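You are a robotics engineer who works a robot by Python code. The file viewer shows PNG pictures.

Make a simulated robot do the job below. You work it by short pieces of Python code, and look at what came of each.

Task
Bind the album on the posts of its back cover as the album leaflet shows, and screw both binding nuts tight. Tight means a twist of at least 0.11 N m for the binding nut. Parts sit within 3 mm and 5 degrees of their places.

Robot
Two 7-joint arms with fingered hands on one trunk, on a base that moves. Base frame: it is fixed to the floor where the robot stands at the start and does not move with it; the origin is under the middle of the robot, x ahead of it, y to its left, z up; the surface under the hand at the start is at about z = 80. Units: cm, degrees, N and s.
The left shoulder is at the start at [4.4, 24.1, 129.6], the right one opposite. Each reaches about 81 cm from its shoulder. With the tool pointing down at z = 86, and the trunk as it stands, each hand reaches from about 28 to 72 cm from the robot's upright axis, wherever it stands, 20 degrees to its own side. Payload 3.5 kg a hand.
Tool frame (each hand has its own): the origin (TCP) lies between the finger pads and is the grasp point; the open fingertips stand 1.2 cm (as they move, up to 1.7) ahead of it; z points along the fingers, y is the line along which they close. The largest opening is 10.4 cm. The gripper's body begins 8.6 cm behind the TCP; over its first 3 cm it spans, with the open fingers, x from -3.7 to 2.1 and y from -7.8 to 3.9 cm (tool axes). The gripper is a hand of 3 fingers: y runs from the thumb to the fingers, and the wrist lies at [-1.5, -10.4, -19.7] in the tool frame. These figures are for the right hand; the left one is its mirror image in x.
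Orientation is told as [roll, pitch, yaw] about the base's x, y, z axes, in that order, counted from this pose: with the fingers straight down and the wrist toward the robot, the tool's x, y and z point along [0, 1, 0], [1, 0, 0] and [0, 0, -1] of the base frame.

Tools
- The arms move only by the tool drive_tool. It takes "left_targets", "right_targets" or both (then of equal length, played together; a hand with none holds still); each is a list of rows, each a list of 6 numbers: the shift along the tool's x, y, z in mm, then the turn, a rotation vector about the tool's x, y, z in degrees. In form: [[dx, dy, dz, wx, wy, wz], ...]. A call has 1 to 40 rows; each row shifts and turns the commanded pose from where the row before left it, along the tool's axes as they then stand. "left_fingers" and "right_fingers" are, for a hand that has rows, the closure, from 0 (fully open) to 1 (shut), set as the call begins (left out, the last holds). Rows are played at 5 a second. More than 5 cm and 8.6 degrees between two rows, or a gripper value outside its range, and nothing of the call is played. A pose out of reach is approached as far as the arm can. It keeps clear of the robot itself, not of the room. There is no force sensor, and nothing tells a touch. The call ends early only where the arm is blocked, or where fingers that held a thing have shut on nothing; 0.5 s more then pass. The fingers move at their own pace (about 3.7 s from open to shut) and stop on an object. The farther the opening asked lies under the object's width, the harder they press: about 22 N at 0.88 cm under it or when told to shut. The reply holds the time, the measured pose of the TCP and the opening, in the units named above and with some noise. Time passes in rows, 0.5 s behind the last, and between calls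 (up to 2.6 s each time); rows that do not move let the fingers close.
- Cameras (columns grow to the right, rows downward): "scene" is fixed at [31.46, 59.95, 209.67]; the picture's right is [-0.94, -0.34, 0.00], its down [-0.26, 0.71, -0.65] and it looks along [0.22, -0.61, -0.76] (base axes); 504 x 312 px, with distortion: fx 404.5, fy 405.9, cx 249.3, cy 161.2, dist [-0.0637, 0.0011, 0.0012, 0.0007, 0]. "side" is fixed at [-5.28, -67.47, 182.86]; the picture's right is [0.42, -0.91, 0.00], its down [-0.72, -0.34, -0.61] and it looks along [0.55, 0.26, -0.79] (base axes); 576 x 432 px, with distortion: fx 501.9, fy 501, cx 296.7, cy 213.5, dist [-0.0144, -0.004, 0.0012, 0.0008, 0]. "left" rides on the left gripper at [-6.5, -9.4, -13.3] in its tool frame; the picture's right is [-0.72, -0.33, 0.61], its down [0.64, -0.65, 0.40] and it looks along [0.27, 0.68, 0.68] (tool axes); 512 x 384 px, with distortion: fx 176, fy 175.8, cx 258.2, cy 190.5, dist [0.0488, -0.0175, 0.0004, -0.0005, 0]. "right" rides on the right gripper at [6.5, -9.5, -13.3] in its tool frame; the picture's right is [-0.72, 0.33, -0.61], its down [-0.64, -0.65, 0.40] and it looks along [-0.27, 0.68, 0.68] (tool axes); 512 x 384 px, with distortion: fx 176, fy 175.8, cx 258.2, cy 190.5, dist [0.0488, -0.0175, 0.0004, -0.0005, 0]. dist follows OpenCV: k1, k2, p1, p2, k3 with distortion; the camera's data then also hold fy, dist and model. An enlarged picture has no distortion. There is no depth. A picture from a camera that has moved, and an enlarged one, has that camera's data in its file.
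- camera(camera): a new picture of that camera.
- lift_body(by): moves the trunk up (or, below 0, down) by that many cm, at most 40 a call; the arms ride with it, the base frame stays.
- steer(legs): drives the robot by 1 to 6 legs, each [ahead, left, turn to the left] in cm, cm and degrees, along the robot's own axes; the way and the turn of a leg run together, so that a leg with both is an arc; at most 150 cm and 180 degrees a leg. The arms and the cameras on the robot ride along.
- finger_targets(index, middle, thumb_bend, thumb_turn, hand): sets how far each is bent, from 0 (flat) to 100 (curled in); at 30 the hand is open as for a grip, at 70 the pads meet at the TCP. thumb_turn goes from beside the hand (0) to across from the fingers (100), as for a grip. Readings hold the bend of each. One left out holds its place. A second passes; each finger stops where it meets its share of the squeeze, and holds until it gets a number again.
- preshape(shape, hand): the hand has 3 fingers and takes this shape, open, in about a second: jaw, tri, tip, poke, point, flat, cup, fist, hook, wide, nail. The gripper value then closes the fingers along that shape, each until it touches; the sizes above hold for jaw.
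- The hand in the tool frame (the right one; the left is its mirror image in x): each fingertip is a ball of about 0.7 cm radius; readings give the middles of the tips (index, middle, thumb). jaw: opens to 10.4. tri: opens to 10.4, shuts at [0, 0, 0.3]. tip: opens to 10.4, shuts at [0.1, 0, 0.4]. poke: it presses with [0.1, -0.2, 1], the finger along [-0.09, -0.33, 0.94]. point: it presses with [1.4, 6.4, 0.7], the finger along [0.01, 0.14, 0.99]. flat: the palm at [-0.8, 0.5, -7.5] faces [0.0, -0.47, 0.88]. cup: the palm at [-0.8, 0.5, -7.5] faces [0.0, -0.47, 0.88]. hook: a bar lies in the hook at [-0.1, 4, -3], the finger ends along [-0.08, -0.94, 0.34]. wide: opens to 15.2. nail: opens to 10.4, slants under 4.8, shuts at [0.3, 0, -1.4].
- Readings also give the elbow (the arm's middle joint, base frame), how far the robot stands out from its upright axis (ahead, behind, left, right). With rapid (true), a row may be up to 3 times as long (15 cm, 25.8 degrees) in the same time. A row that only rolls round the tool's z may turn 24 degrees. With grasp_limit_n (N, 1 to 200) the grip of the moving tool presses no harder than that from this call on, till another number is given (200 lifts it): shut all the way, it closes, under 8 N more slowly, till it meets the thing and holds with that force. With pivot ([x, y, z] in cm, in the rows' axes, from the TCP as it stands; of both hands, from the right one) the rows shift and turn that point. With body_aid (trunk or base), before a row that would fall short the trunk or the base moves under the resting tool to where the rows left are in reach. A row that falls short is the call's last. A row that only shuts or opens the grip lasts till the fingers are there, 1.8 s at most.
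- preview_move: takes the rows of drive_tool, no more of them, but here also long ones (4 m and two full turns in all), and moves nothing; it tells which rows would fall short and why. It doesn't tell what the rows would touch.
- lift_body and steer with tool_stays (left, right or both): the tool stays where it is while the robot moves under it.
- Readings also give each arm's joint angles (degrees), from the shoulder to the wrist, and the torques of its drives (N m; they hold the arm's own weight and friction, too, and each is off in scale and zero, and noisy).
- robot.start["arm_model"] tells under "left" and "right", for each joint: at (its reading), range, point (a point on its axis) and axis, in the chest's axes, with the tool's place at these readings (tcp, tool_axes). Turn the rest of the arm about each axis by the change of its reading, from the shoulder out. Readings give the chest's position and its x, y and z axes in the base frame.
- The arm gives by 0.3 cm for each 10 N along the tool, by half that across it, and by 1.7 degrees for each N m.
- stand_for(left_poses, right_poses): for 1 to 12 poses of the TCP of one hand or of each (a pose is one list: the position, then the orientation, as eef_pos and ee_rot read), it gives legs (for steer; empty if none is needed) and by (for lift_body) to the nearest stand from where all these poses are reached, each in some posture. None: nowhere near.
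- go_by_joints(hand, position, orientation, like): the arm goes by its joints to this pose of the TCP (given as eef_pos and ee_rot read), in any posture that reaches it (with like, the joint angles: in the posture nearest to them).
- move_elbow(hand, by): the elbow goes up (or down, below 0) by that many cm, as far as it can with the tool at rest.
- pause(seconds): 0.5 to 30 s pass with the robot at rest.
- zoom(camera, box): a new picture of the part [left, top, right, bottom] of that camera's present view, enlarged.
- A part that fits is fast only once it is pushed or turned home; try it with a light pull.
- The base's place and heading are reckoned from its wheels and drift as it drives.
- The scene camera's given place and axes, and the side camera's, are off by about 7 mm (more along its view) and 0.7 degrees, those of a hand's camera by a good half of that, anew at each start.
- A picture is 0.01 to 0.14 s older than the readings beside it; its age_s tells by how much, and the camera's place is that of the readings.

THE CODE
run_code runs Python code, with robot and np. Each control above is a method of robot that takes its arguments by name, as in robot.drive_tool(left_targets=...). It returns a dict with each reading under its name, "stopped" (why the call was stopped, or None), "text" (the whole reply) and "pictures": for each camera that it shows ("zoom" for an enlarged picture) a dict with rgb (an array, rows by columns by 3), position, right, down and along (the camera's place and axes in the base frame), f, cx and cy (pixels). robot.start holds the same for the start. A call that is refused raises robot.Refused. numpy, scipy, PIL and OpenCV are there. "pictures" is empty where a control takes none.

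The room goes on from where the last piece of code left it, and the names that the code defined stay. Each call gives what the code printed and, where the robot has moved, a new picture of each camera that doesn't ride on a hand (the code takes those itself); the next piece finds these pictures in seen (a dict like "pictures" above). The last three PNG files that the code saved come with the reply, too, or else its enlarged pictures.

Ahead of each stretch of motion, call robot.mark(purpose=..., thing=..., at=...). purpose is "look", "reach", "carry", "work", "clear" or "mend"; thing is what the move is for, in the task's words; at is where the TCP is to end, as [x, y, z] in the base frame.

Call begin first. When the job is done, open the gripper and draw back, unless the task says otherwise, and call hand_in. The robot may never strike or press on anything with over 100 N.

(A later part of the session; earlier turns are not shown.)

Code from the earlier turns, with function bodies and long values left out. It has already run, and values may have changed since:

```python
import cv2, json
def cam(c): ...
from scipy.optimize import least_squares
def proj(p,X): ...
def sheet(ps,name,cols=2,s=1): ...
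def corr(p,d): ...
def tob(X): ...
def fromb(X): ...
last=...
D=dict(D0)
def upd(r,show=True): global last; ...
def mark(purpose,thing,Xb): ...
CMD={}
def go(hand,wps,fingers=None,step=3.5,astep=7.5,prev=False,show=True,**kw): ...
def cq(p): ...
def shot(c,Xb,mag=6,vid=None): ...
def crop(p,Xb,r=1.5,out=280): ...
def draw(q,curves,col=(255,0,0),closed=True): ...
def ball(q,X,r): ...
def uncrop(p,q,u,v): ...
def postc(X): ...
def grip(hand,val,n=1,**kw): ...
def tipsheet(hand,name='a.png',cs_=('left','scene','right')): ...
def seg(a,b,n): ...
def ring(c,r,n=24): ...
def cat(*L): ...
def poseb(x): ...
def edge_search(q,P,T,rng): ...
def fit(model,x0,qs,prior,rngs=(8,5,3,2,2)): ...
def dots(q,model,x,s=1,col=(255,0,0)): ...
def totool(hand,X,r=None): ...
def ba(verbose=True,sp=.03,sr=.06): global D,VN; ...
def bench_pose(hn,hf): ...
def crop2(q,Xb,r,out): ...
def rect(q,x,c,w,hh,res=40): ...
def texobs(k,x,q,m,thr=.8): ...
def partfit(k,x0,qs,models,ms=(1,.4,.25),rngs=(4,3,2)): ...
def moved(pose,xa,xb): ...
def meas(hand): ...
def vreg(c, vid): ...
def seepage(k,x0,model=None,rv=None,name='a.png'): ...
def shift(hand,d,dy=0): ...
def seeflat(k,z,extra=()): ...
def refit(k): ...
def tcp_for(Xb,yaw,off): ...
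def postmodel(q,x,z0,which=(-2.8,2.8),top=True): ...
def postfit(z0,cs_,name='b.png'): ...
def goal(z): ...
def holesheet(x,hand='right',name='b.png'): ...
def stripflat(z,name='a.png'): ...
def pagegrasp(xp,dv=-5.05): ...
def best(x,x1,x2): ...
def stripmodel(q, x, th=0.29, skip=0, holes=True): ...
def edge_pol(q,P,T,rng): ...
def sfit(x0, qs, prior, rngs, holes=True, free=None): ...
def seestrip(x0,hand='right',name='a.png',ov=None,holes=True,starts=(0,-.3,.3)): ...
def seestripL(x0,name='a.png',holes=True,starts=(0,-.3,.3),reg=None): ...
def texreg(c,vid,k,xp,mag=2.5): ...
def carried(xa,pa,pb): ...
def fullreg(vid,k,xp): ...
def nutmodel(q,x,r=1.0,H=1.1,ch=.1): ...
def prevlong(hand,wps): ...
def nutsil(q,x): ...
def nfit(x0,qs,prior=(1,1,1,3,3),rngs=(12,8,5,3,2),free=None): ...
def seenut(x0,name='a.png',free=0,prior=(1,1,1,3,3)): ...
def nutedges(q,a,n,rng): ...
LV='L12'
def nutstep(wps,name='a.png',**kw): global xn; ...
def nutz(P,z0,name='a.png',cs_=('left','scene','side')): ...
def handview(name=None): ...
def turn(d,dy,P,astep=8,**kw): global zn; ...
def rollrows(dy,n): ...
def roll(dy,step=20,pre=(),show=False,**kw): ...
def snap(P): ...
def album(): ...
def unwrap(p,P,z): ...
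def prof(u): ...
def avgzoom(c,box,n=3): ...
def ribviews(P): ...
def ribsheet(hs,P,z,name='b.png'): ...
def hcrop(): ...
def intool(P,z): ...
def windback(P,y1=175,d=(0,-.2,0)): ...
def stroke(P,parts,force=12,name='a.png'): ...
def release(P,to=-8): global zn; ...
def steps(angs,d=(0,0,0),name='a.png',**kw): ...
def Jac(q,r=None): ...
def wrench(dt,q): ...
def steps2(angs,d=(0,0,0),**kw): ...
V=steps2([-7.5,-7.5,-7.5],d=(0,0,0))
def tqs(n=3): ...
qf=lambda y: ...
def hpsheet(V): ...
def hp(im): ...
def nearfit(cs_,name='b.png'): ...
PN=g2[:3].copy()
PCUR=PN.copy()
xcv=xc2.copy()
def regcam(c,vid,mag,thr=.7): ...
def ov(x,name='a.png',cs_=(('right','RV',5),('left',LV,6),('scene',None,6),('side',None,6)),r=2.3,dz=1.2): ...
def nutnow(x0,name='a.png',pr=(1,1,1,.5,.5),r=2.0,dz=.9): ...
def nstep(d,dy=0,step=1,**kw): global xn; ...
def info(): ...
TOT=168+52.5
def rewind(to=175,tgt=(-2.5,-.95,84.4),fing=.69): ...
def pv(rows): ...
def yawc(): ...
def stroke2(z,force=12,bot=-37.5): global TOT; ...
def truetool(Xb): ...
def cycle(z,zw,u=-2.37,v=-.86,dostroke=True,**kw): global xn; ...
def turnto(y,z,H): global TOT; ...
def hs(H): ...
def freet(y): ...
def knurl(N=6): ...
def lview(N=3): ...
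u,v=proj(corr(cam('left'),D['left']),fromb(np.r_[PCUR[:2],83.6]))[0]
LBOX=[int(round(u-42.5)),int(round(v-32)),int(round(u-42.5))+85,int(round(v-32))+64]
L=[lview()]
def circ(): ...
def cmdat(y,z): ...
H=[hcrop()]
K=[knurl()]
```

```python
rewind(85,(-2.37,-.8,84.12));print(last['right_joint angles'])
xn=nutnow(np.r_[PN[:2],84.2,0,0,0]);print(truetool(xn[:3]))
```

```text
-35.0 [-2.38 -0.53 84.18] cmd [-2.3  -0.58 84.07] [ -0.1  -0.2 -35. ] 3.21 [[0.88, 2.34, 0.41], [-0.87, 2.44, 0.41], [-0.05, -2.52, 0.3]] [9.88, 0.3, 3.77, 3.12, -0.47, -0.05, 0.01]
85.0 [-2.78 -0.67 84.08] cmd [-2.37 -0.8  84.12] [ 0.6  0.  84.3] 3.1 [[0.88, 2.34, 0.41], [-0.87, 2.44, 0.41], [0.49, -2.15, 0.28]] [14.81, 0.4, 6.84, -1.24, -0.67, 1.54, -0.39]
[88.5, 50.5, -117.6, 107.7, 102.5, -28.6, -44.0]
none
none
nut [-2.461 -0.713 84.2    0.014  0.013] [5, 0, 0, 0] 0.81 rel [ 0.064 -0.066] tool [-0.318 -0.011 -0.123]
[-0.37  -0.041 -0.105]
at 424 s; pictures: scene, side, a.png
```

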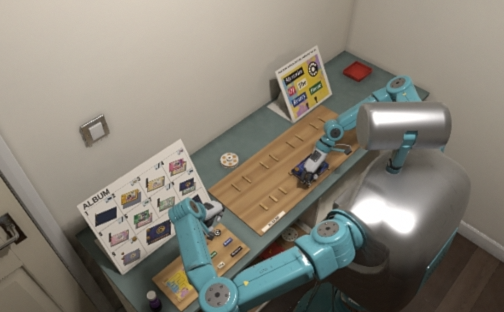

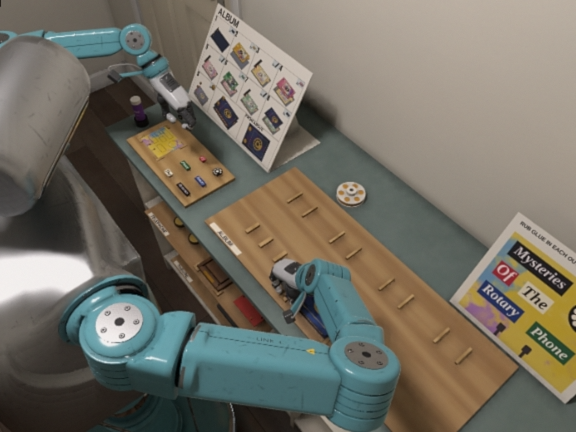

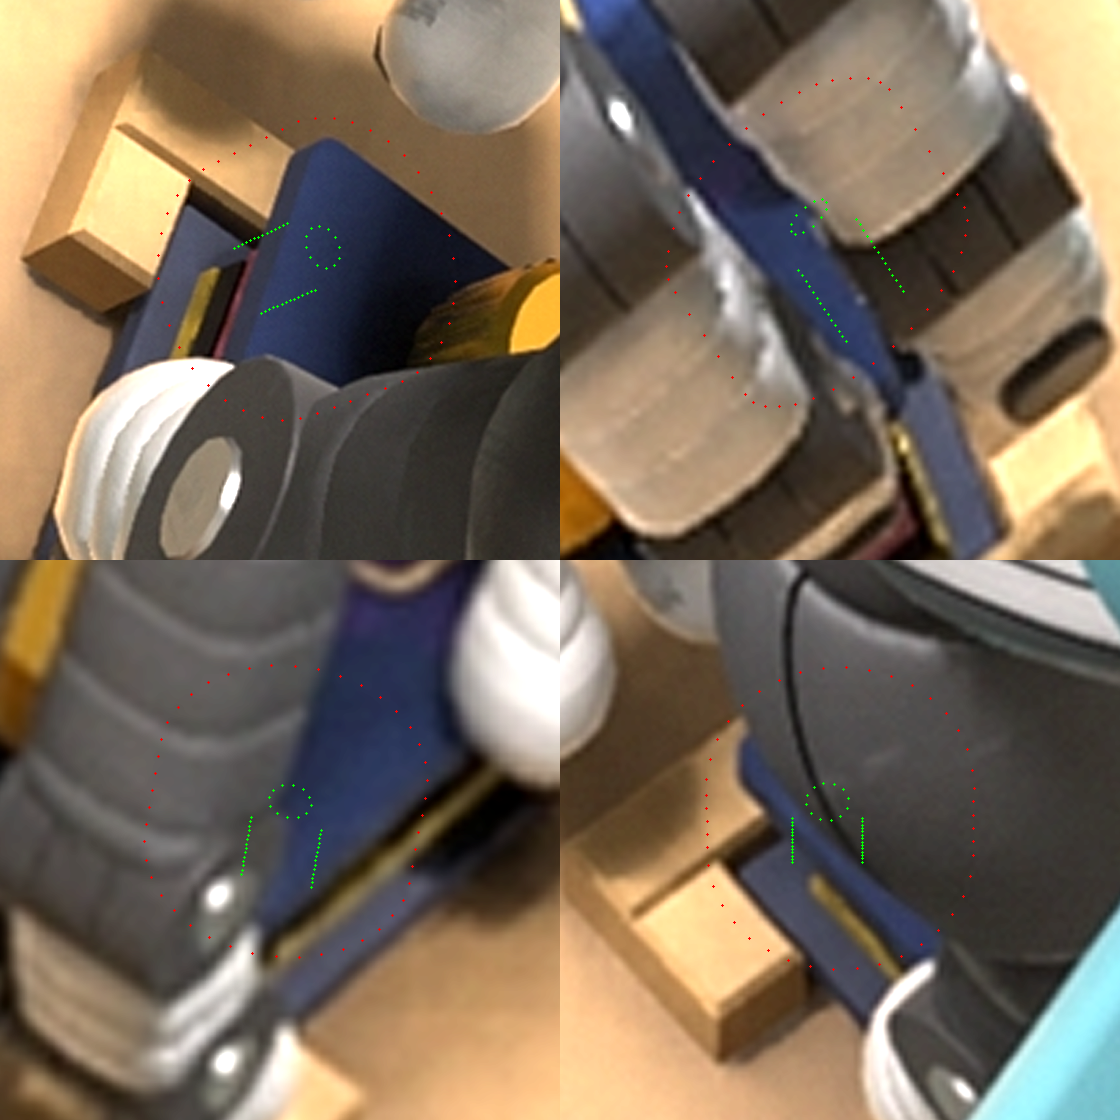

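```python
print(wrench(np.array(last['right_joint torques'])-[12.4,-1.3,4.6,.9,.3,.6,0.02],last['right_joint angles'])[0]);print(Jac(last['right_joint angles']))
Pm=np.array([1.5,-4,83])
sheet([shot(c,Pm,6 if c!='right' else 2,None) for c in('left','scene','side','right')],'a.png',2)
sheet([robot.start['pictures']['side'],cam('side'),robot.start['pictures']['scene'],cam('scene')],'b.png',2,1.4)
```

```text
[ 6.49  -1.764  1.158  0.011 -0.076  0.17 ]
[[ 0.385  0.081  0.308 -0.349 -0.099  0.168 -0.034]
 [-0.006 -0.382  0.21   0.271  0.083  0.132  0.015]
 [ 0.332 -0.012  0.311  0.107  0.048  0.065  0.009]
 [-0.015 -0.136  0.619  0.479  0.405  0.657  0.051]
 [-1.     0.002 -0.781  0.288  0.766 -0.624  0.597]
 [ 0.    -0.991 -0.086  0.829 -0.499 -0.424 -0.8  ]]
at 424 s; pictures: a.png, b.png
```

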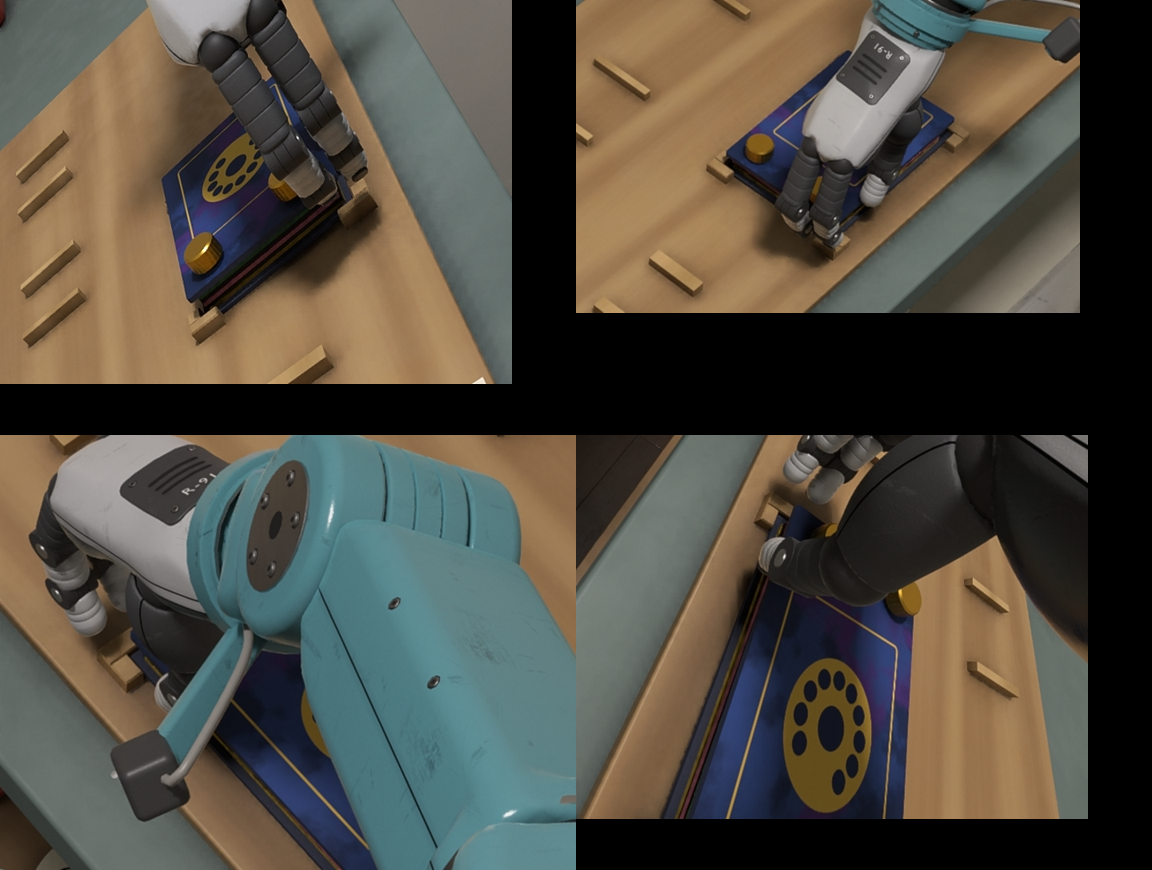

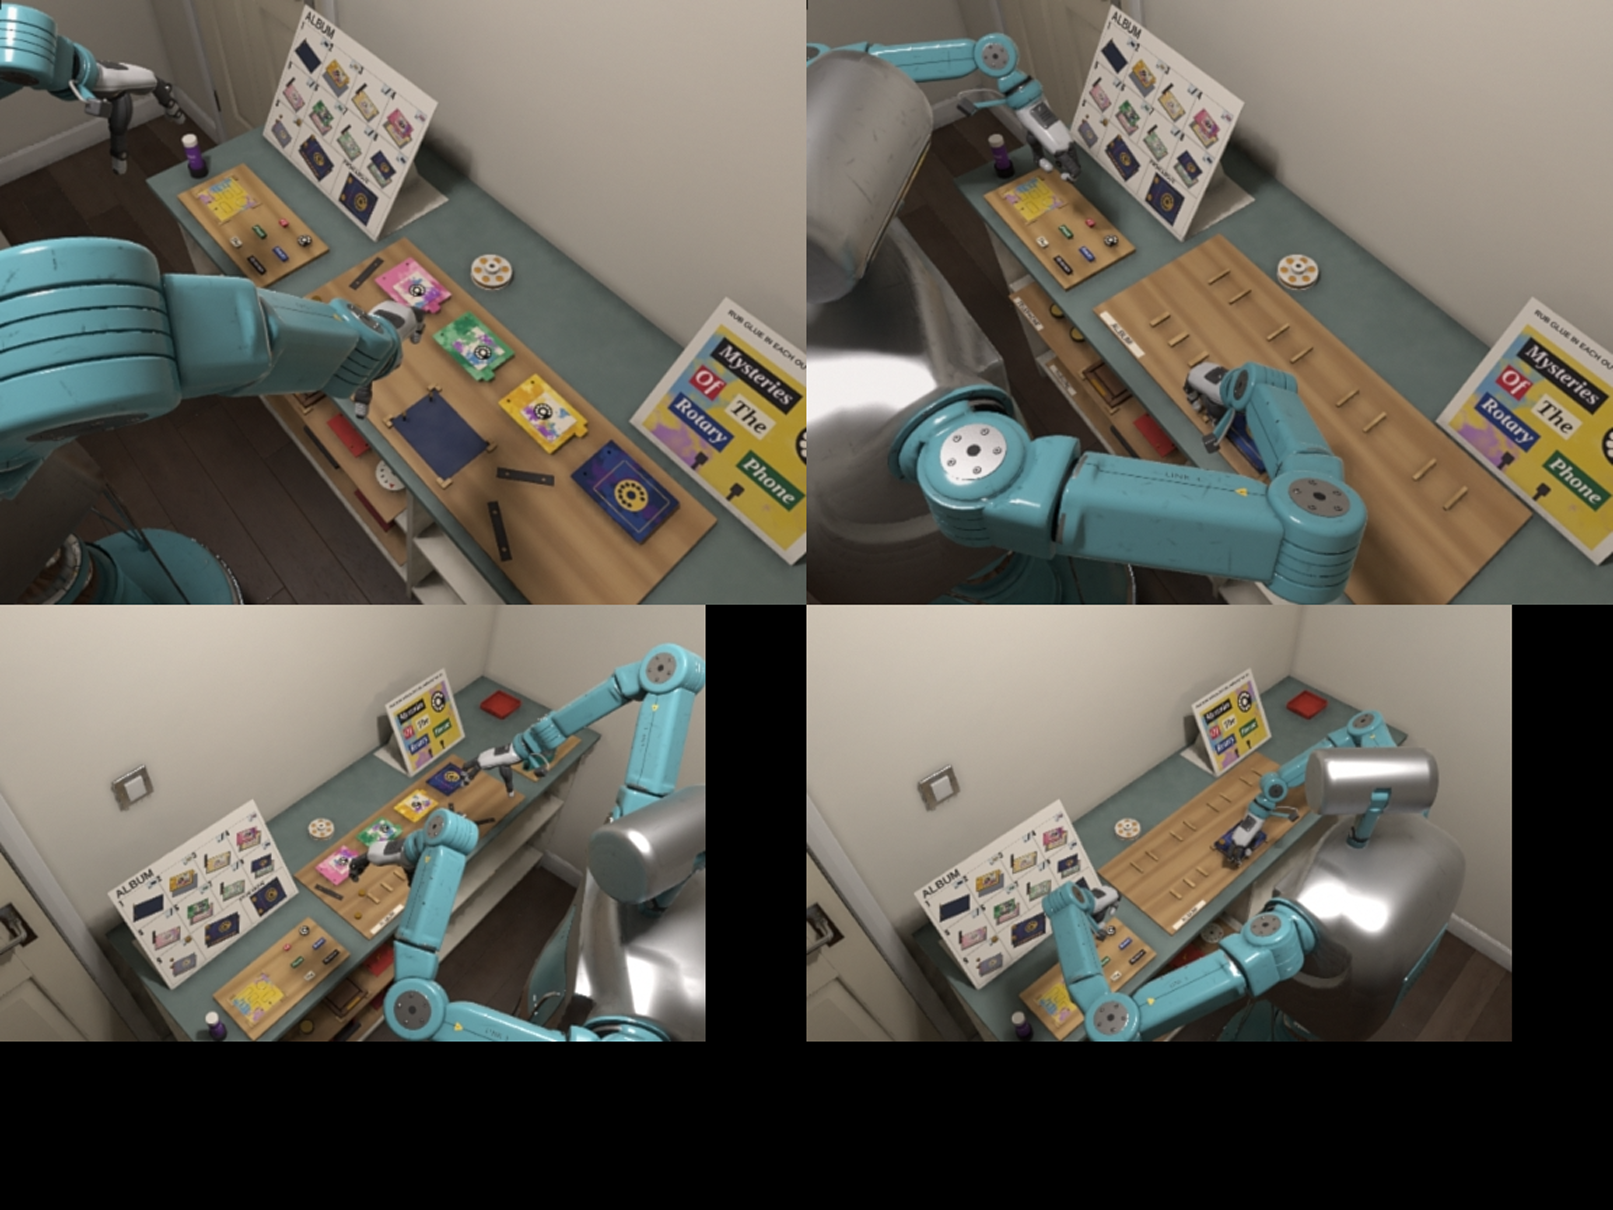

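```python
qs=[cq(shot('scene',np.array([5,-.7,84]))),cq(shot('left',np.array([5,-.7,84]),6,LV))]
for u0 in(4.6,5.0,5.3):
    x,n,e,E=nfit(np.r_[u0,-.9,84.2,0,0,0],qs[:1],(1,1,.001,.05,.05),(12,8,5,3,2));print(x[:3],n,e)
PF2=x[:3].copy()
x0=xcv.copy();x0[:2]+=PF2[:2]-[3.07,-.7]
qs=[cq(shot('left',x0[:3]+[0,-5,0],6,LV)),cq(shot('right',x0[:3]+[0,-5,0],2))]
xc3=partfit('cover',x0,qs,[None]*2);print(xc3)
```

```text
[ 4.908 -0.995 84.2  ] [71] 0.12881931600694732
[ 4.908 -0.995 84.2  ] [71] 0.12826149616262517
[ 4.908 -0.995 84.2  ] [71] 0.12754136423965384
cover tex [ 2.294 -0.757 83.108 -0.18   1.471 -0.751] fin [ 2.296 -0.756 83.104 -0.217  1.42  -0.747] n [5, 6] med 0.15 []
[ 2.296 -0.756 83.104 -0.217  1.42  -0.747]
at 424 s; pictures: 2484_zoom.png, 2486_zoom.png, 2488_zoom.png
```

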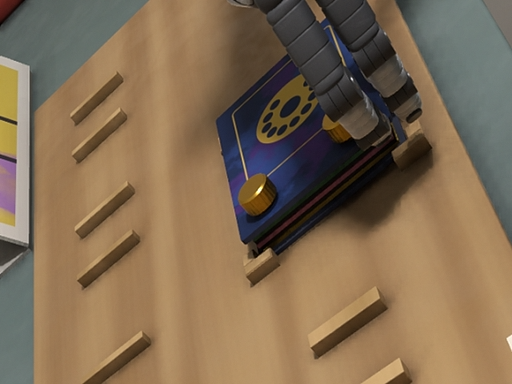

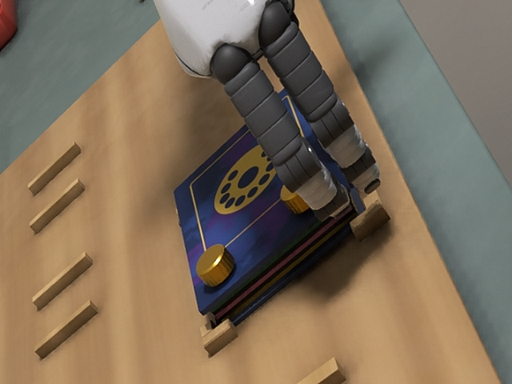

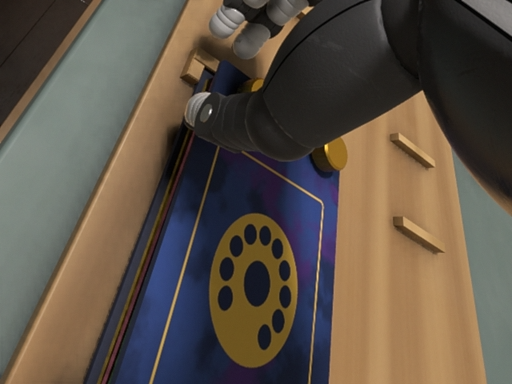

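```python
mark('mend','binding nut',[-.6,-.95,85.6])
go('right',[([-3.3,-.85,84.4],80,1),([-3.0,-.9,86.1],72,1),([-.55,-.98,85.8],50,1.2)],astep=8.4,show=False);info();print(last['right_joint angles'])
x0=np.r_[2.1,-.85,82.93,0,0,-.7]
qs=[cq(shot(c,x0[:3]+[0,-5,0],m,v)) for c,m,v in(('left',6,LV),('right',2,None),('scene',6,None),('side',6,None))]
xc3=partfit('cover',x0,qs,[None]*4)
sheet(qs,'a.png',2)
```

```text
50.0 [-0.6  -0.97 85.79] cmd [-0.55 -0.98 85.8 ] [ 0.  -0.1 49.6] 3.19 [[0.88, 2.34, 0.41], [-0.87, 2.44, 0.41], [-0.09, -2.4, 0.28]] [10.13, 1.19, 4.83, 1.7, -0.11, 0.61, -0.02]
[81.2, 55.8, -107.5, 119.2, 46.7, -34.7, 31.6]
cover tex [ 2.297 -0.92  83.124  0.372  0.055 -0.994] fin [ 2.274 -0.919 83.136  0.414 -0.217 -0.831] n [0, 6, 2, 1] med 0.12 []
at 426 s; pictures: scene, side, a.png
```

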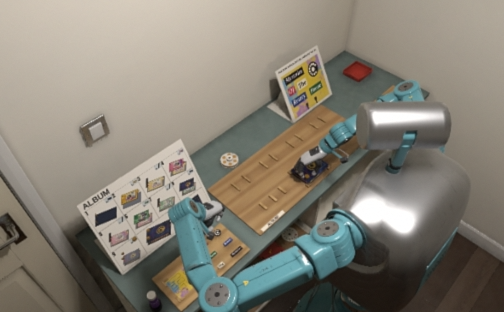

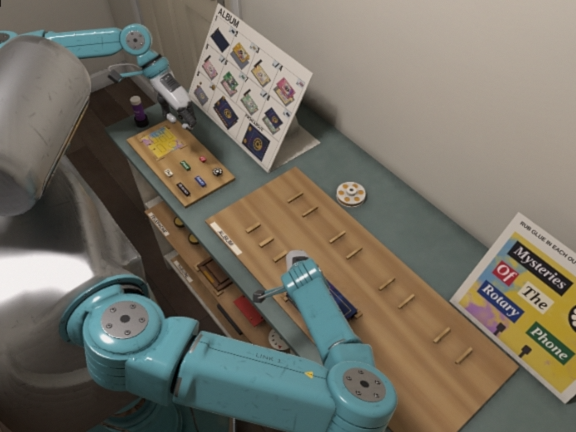

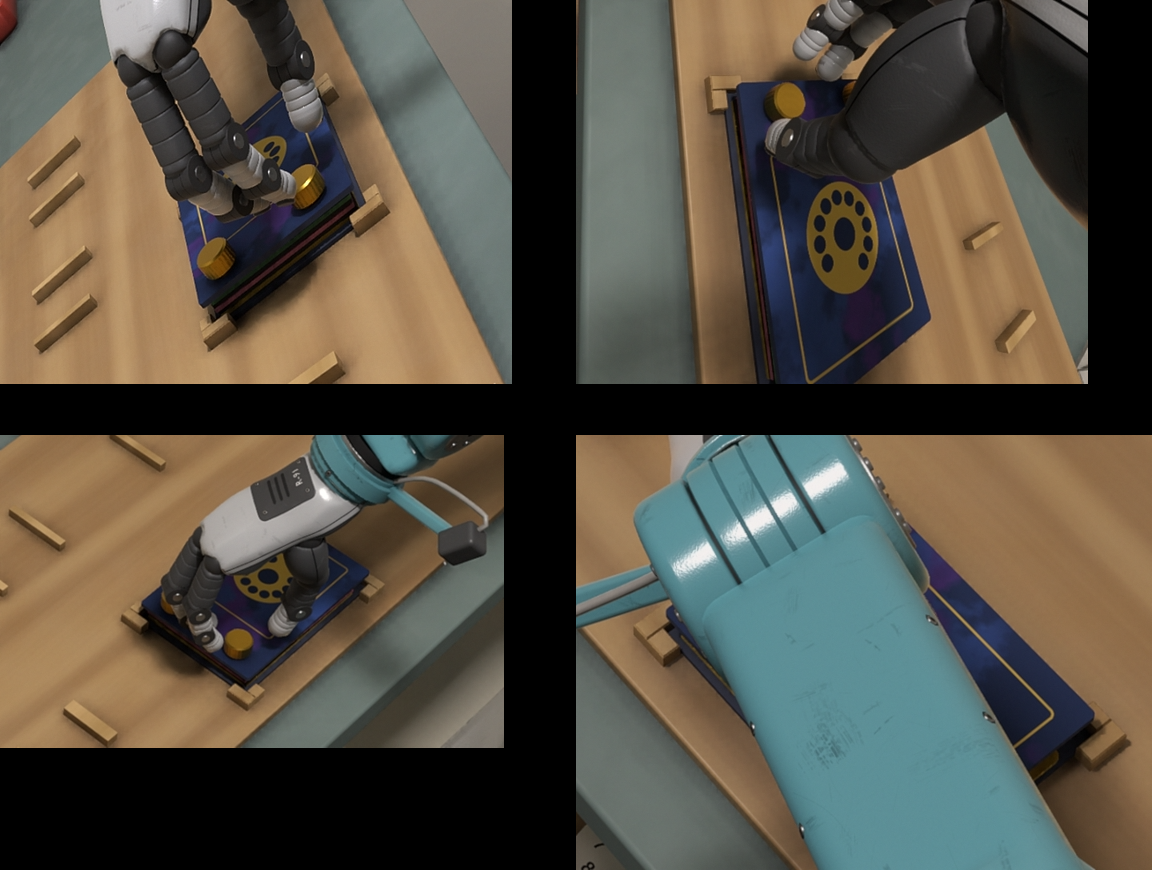

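```python
q=cq(shot('scene',np.array([-.7,-.85,84])))
x,n,e,E=nfit(np.r_[-.7,-.85,84.2,0,0,0],[q],(1,1,.001,.05,.05),(12,8,5,3,2));print(x[:3],n,e,'yaw of posts',np.degrees(np.arctan2(PF2[1]-x[1],PF2[0]-x[0])),np.linalg.norm(PF2-x[:3]))
PN2=x[:3].copy()
qs=[cq(shot('right',PN2,5)),cq(shot('left',PN2,6,LV)),q]
for i in(0,1):
    x,n,e,E=nfit(np.r_[PN2,0,0,0],qs[i:i+1],(1,1,.001,.05,.05),(14,8,5,3,2));print(x[:3],n,e)
def coverfit(x0,cs_=('scene','side'),thr=.75):
    x=np.array(x0,float);qs=[cq(shot(c,x[:3]+[0,-5,0],6)) for c in cs_];xs=x.copy()
    for m in(.8,.3):
        O=[texobs('cover',x,q,m,thr) for q in qs]
        def ft(x):
            t,R=poseb(x);return np.concatenate([(proj(q,np.array([o[0] for o in ob])@R.T+t)-np.array([o[1] for o in ob])).ravel() for q,ob in zip(qs,O) if ob]+[np.repeat((x-xs)/[3,3,.02,.1,.1,3]/5,25)])
        s=least_squares(ft,x,loss='cauchy',f_scale=.7);x=s.x
    print('cover',x,[len(o) for o in O],s.fun[:-150].round(1));return x
xc3=coverfit(np.r_[2.15,-.9,82.93,-.25,-.08,-.8])
sheet([crop(shot('right',P,4),P,3.2,500) for P in(np.array([-1.5,0,82.5]),np.array([-2.2,-9,82.3]))]+[crop(shot('left',np.array([2,.5,82.4]),6,LV),np.array([2,.5,82.4]),5.5,500)],'a.png',3)
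```

```text
[-0.438 -0.911 84.2  ] [68] 0.17081525443727086 yaw of posts -0.8966077420243546 5.34675954768706
[-0.325 -0.98  84.2  ] [45] 0.3525297588801159
[-0.491 -1.292 84.2  ] [50] 0.4925115534999803
cover [ 2.271 -0.927 82.931 -0.253 -0.078 -0.835] [3, 1] [-0.1 -0.1  0.1  0.3  0.   0.3  0.2 -0.1]
at 426 s; pictures: a.png
```

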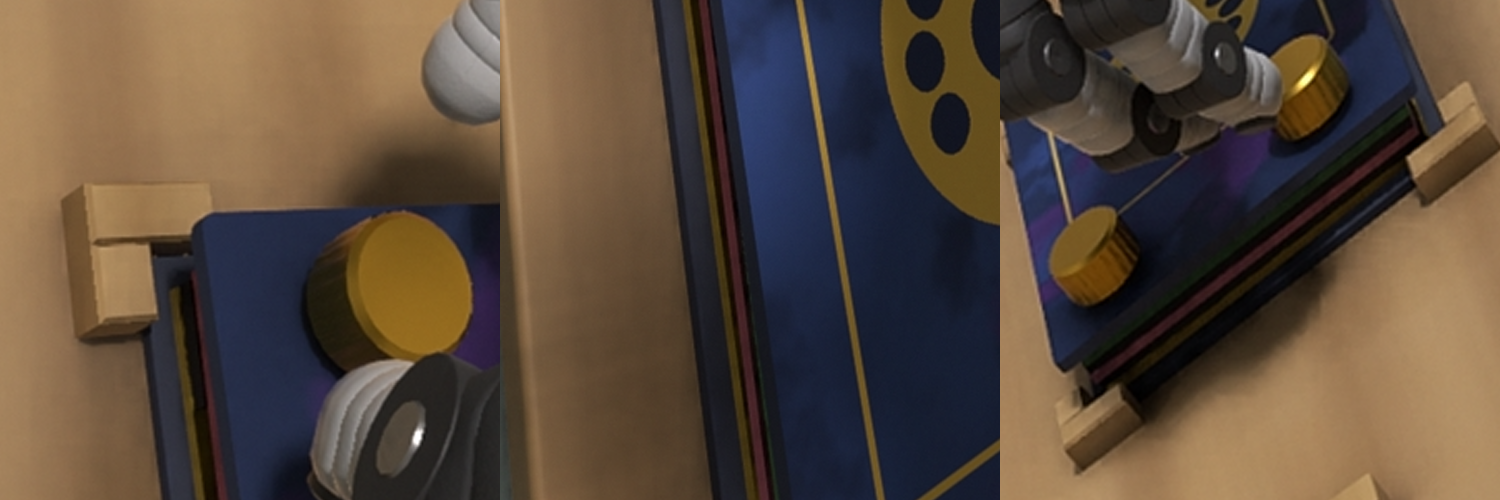

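```python
xcv=xc3.copy();PN=np.r_[PN2[:2],83.854];PCUR=PN.copy()
mark('work','binding nut',[-.5,-.98,84.18])
go('right',[([-.42,-1.0,84.25],47.5,.8)],astep=8.4,show=False);info()
xn=nutnow(np.r_[PN[:2],84.2,0,0,0]);print(truetool(xn[:3]))
```

```text
47.5 [-0.64 -1.   84.23] cmd [-0.42 -1.   84.25] [-0.1  0.  47.3] 3.19 [[0.88, 2.34, 0.41], [-0.87, 2.44, 0.41], [-0.09, -2.4, 0.28]] [9.87, 0.88, 4.73, 1.81, -0.16, 0.59, 0.02]
reg left 1 [-0.009  0.017  0.01  -0.166 -0.02  -0.008] 0.04
reg right 6 [0.117 0.113 0.073 0.008 0.001 0.008] 0.21
nut [-0.423 -0.948 84.166 -0.04  -0.011] [49, 48, 75, 0] 0.26 rel [ 0.014 -0.037] tool [-0.127  0.183  0.065]
[0.    0.213 0.03 ]
at 427 s; pictures: scene, side, a.png
```

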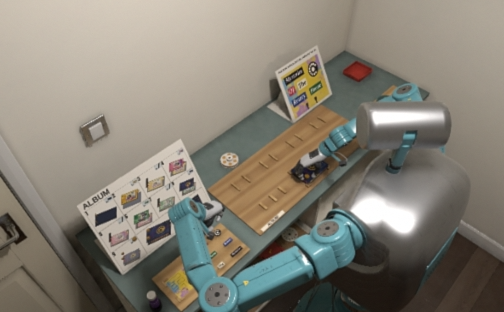

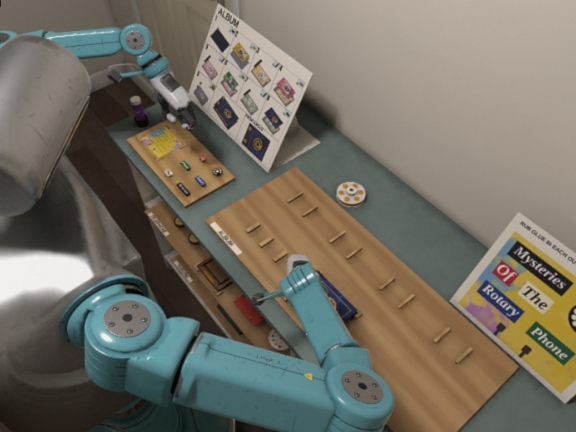

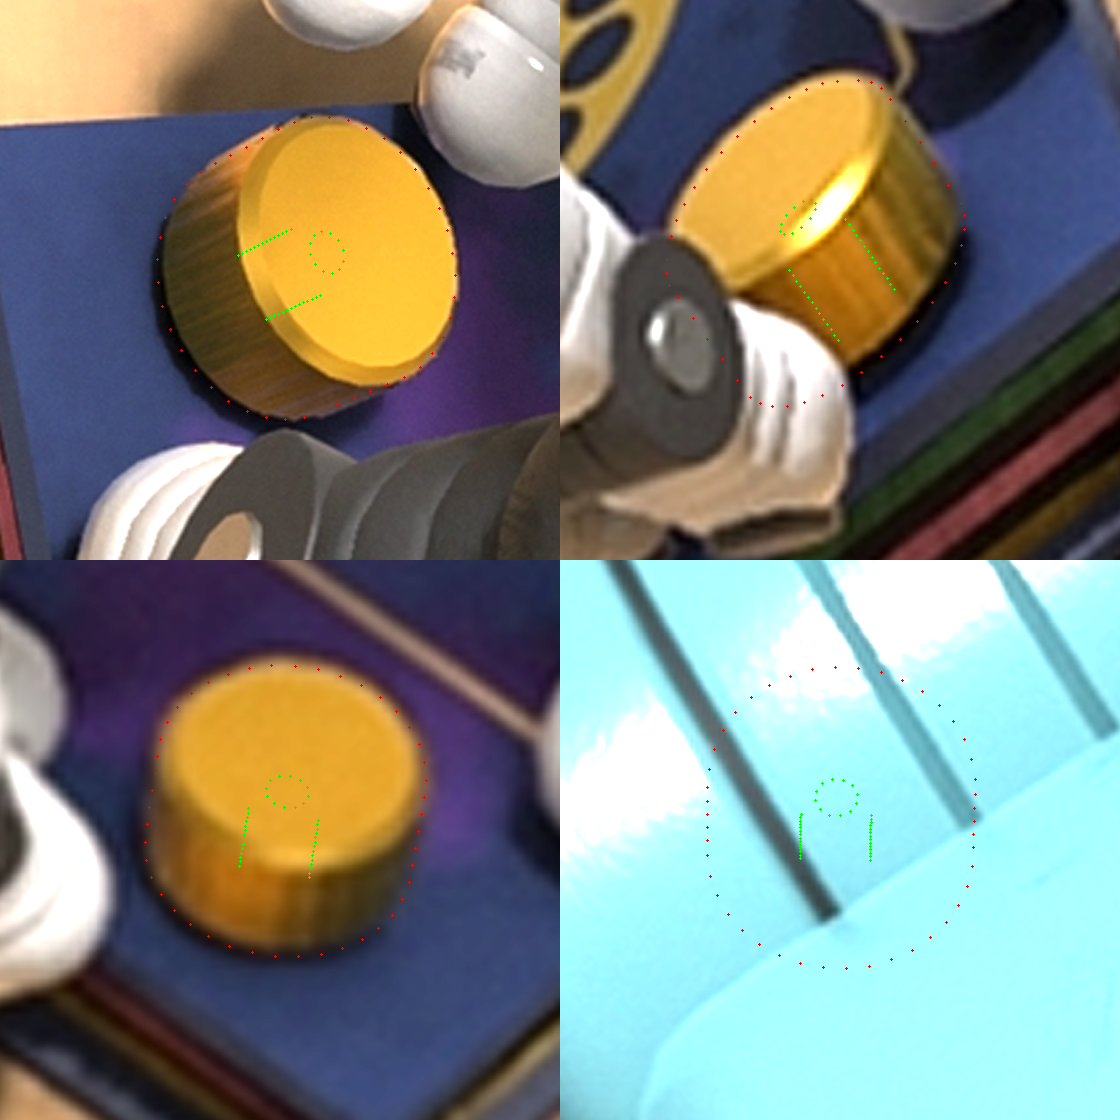

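```python
u,v=proj(corr(cam('left'),D['left']),fromb(np.r_[PCUR[:2],83.6]))[0];LBOX=[int(round(u-42.5)),int(round(v-32)),int(round(u-42.5))+85,int(round(v-32))+64]
def sview():
    P=np.r_[PCUR[:2],83.6];return np.clip(np.mean([crop(shot('scene',P,6),P,1.5,380)['rgb'].astype(float) for i in range(3)],0)*1.9,0,255).astype(np.uint8)
def rec(): info();V.append((hcrop(),lview(),sview()))
def show(): 
    sheet([v[k] for k in range(3) for v in V[-4:]],'a.png',len(V[-4:]));hpsheet(V[-4:])
V=[];rec()
go('right',[(*shift('right',[.1,.13,-.1]),1)]*7,fingers=1.,grasp_limit_n=200,show=False);rec();print(last['right_bend'])
go('right',[(*shift('right',[0,.03,0],-7.5),1)],astep=8.4,show=False);rec()
go('right',[(*shift('right',[0,.05,0],-22.5),1)],astep=8.4,show=False);rec();print(last['right_bend'],circ())
show()
```

```text
47.5 [-0.64 -1.   84.23] cmd [-0.42 -1.   84.25] [-0.1  0.  47.3] 3.19 [[0.88, 2.34, 0.41], [-0.87, 2.44, 0.41], [-0.09, -2.4, 0.28]] [9.87, 0.88, 4.73, 1.81, -0.16, 0.59, 0.02]
47.5 [-0.35 -0.87 84.07] cmd [-0.32 -0.87 84.15] [ 0.  -0.1 47.4] 1.09 [[0.9, 0.93, 0.31], [-0.93, 1.1, 0.4], [-0.04, -1.46, 0.31]] [11.08, 1.06, 5.3, 1.93, -0.07, 0.71, 0.03]
[68.0, 67.0, 65.0, 100.0]
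40.0 [-0.36 -0.83 84.08] cmd [-0.32 -0.84 84.15] [ 0.2 -0.2 39.8] 0.99 [[0.94, 0.95, 0.29], [-0.93, 1.1, 0.4], [-0.01, -1.41, 0.31]] [9.84, 1.04, 4.94, 2.37, -0.24, 0.43, 0.07]
17.5 [-0.35 -0.84 84.09] cmd [-0.32 -0.79 84.15] [ 0.   0.  17.3] 0.95 [[0.83, 0.91, 0.29], [-0.93, 1.1, 0.4], [-0.17, -1.3, 0.19]] [10.86, 0.49, 5.1, 3.34, -0.34, 0.87, 0.13]
[69.0, 67.0, 65.0, 100.0] [-0.156  0.025]
at 430 s; pictures: scene, side, a.png, b.png
```

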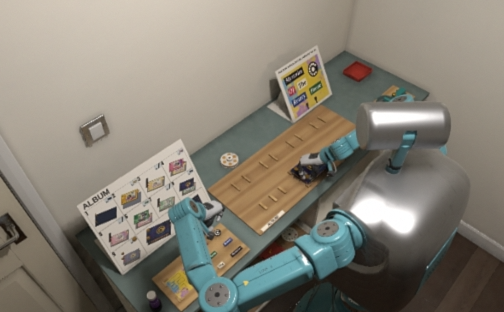

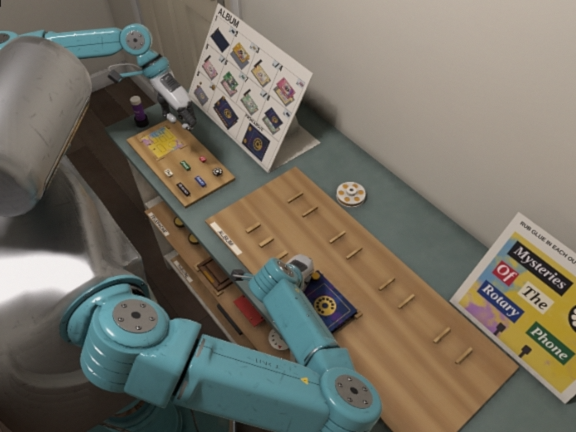

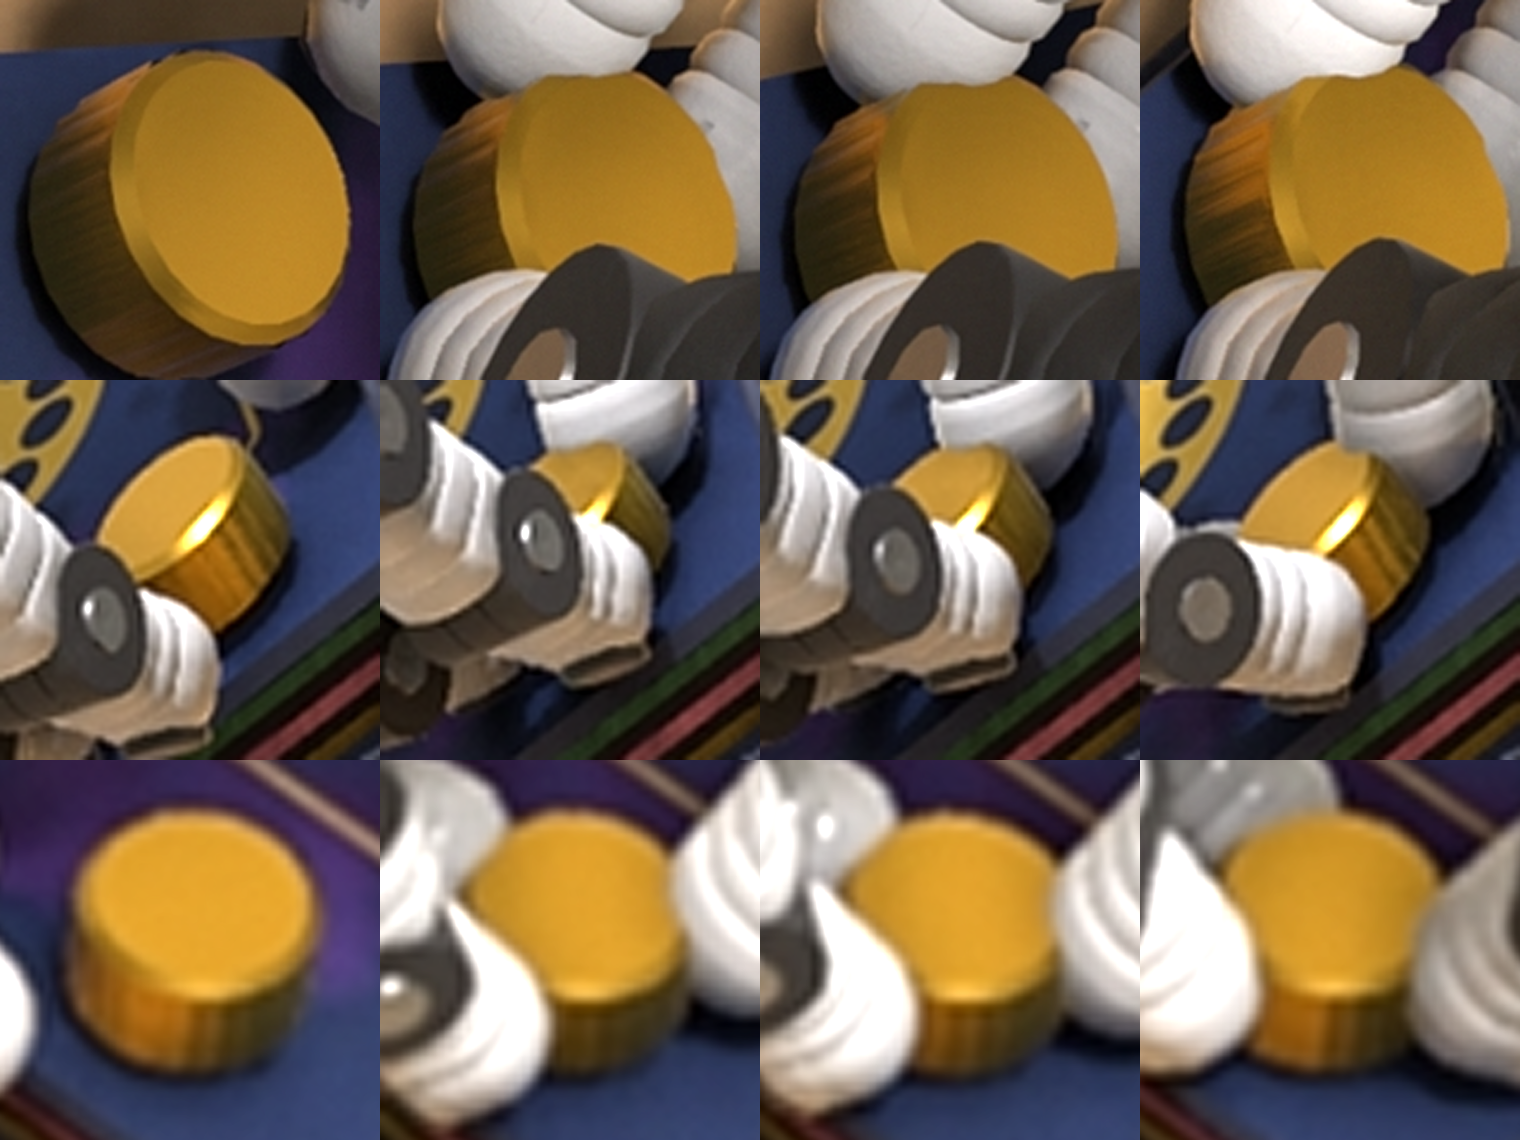

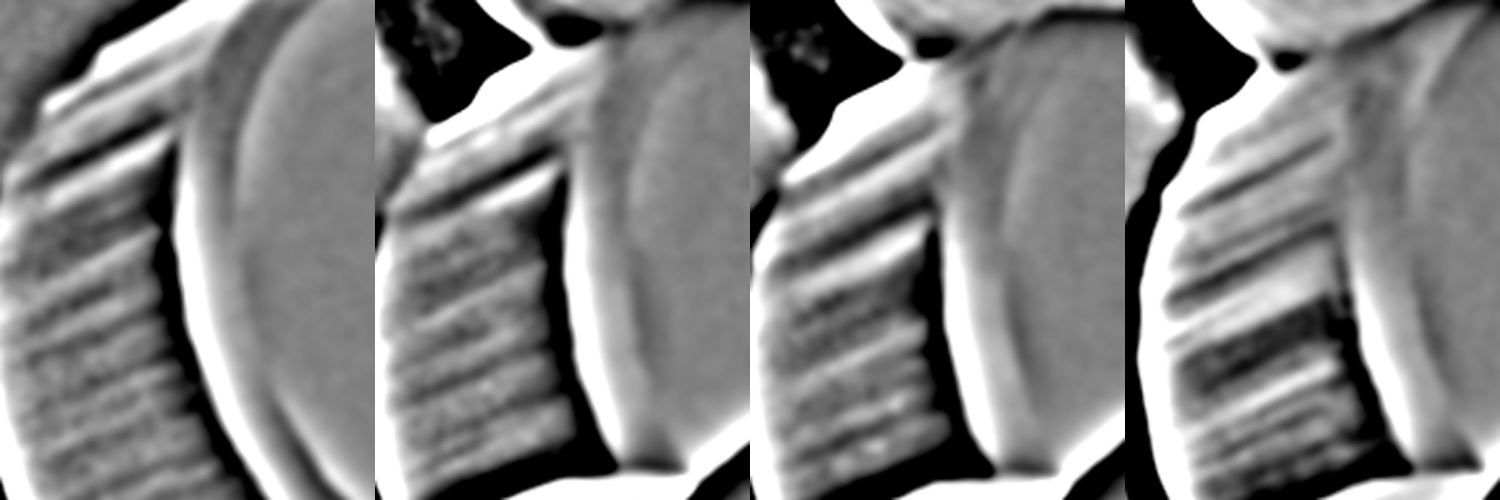

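```python
upd(robot.finger_targets(thumb_turn=96,hand='right'),False);rec();print(last['right_bend'],circ(),last['right_shape'])
print([l for l in last['text'].split('\n') if not l.startswith('left')])
show()
```

```text
17.5 [-0.16 -0.81 84.25] cmd [-0.32 -0.79 84.15] [ 0.2 -0.2 17.6] 0.01 [[0.72, 0.44, 0.18], [-0.94, 0.41, 0.05], [1.38, 0.08, -0.27]] [8.33, 2.22, 3.06, 3.16, 0.34, 0.03, 0.02]
[71.0, 72.0, 74.0, 95.0] [-0.07  -1.793] fingers
['clock: 431.4', 'right_eef_pos: [44.66, -44.9, 84.25]', 'right_ee_rot: [0.2, -0.2, -7.8]', 'right_finger_gap: 0.01', 'right_shape: fingers', 'right_bend: [71.0, 72.0, 74.0, 95.0]', 'right_fingertips: [[0.72, 0.44, 0.18], [-0.94, 0.41, 0.05], [1.38, 0.08, -0.27]]', 'right_joint angles: [65.9, 51.1, -95.5, 124.1, 20.8, -61.6, 72.6]', 'right_joint torques: [8.33, 2.22, 3.06, 3.16, 0.34, 0.03, 0.02]', 'right_elbow: [15.19, -64.29, 111.66]', 'trunk travel left (down, up): [-32.2, 43.2]', 'robot x, y, heading: [14.13, -12.66, -26.2]', 'stands out: [47.6, 24.0, 59.1, 52.1]', 'chest position: [17.65, -14.4, 122.71]', 'chest axes: [[0.8915, -0.4391, -0.1114], [0.4419, 0.8971, 0.0001], [0.1, -0.0493, 0.9938]]']
at 431 s; pictures: scene, side, a.png, b.png
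```

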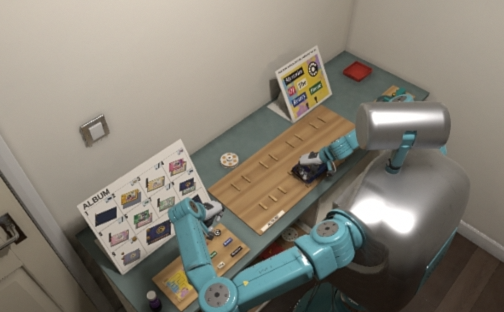

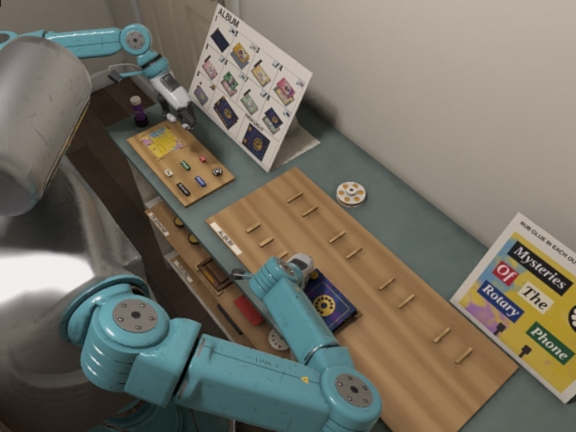

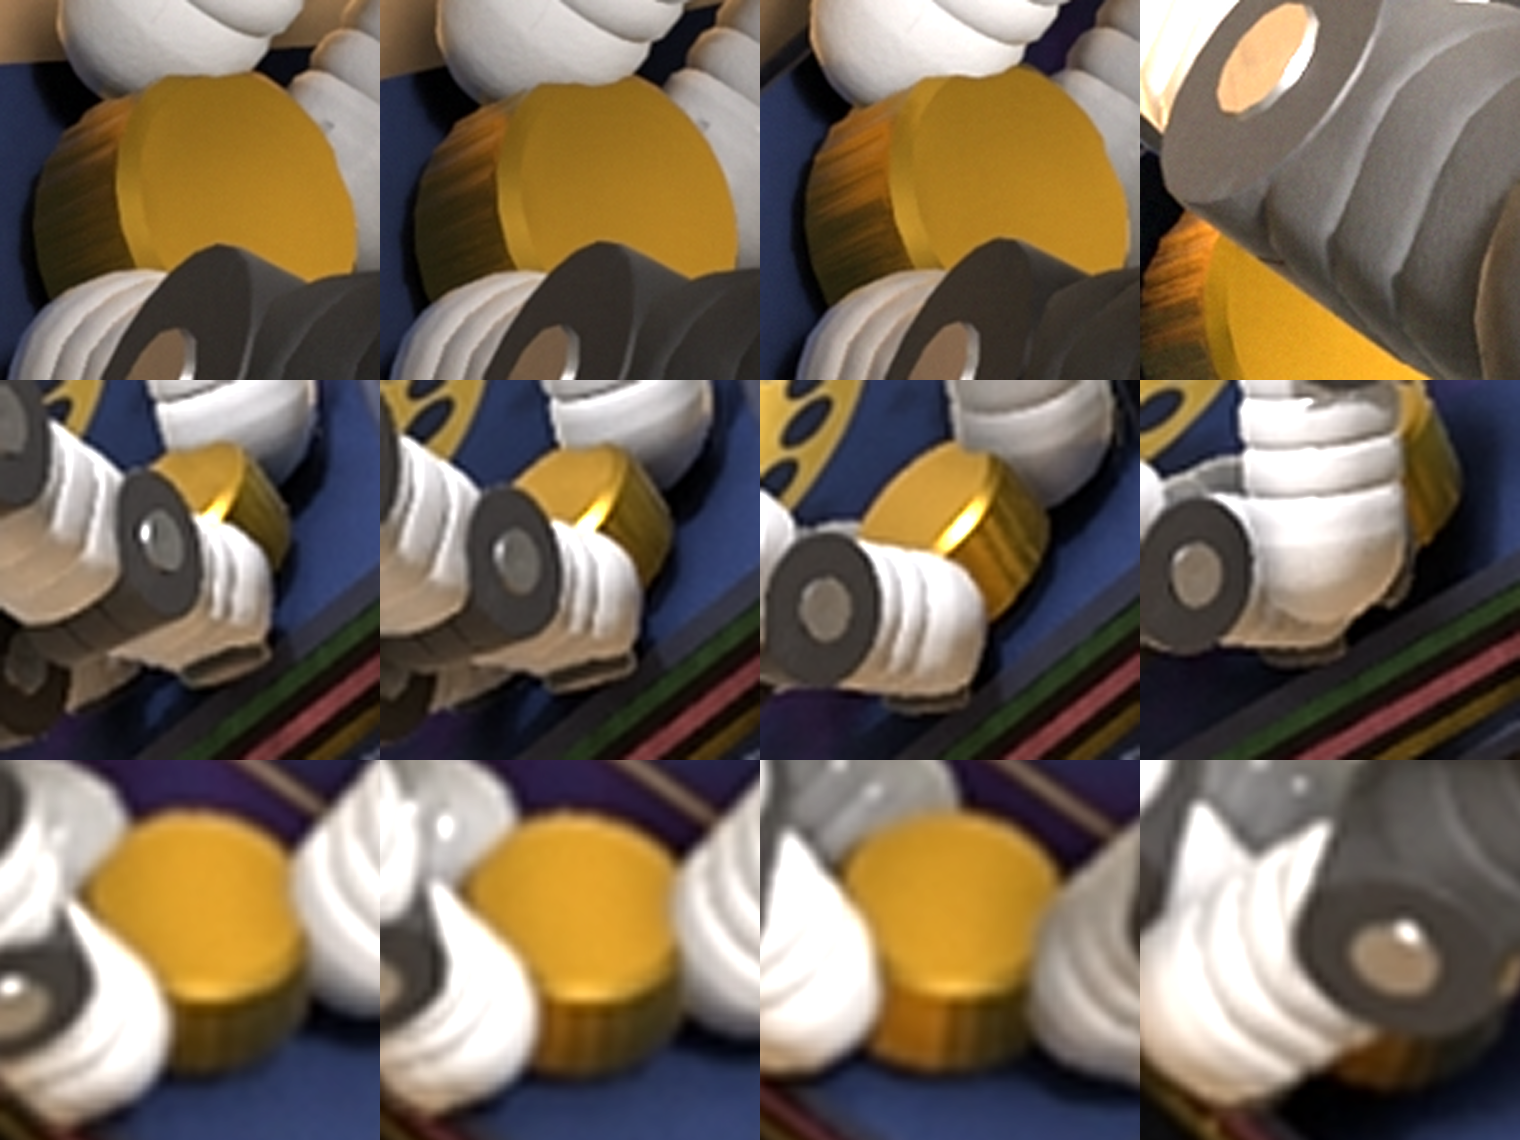

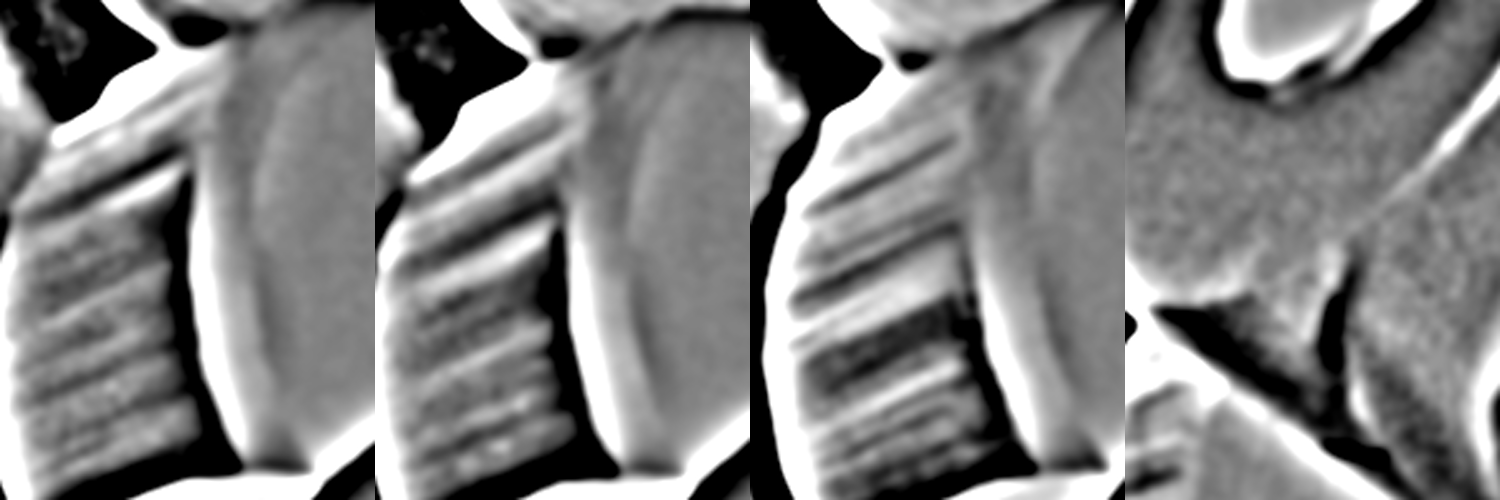

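```python
mark('mend','binding nut',tob(CMD['right'][0]))
upd(robot.finger_targets(index=58,middle=58,thumb_bend=52,thumb_turn=88,hand='right'),False);rec();print(last['right_bend'])
show()
Pm=np.array([1.5,-4,83])
sheet([shot(c,Pm,6 if c!='right' else 2,None) for c in('left','scene','side','right')],'b.png',2)
```

```text
17.5 [-0.43 -0.72 84.17] cmd [-0.32 -0.79 84.15] [ 0.2 -0.1 17.4] 4.4 [[0.64, 2.38, 0.42], [-0.97, 2.34, 0.42], [1.72, -3.38, 0.29]] [9.95, 1.72, 4.4, 2.38, -0.36, 0.32, 0.03]
[57.0, 57.0, 52.0, 91.0]
at 433 s; pictures: scene, side, a.png, b.png
```

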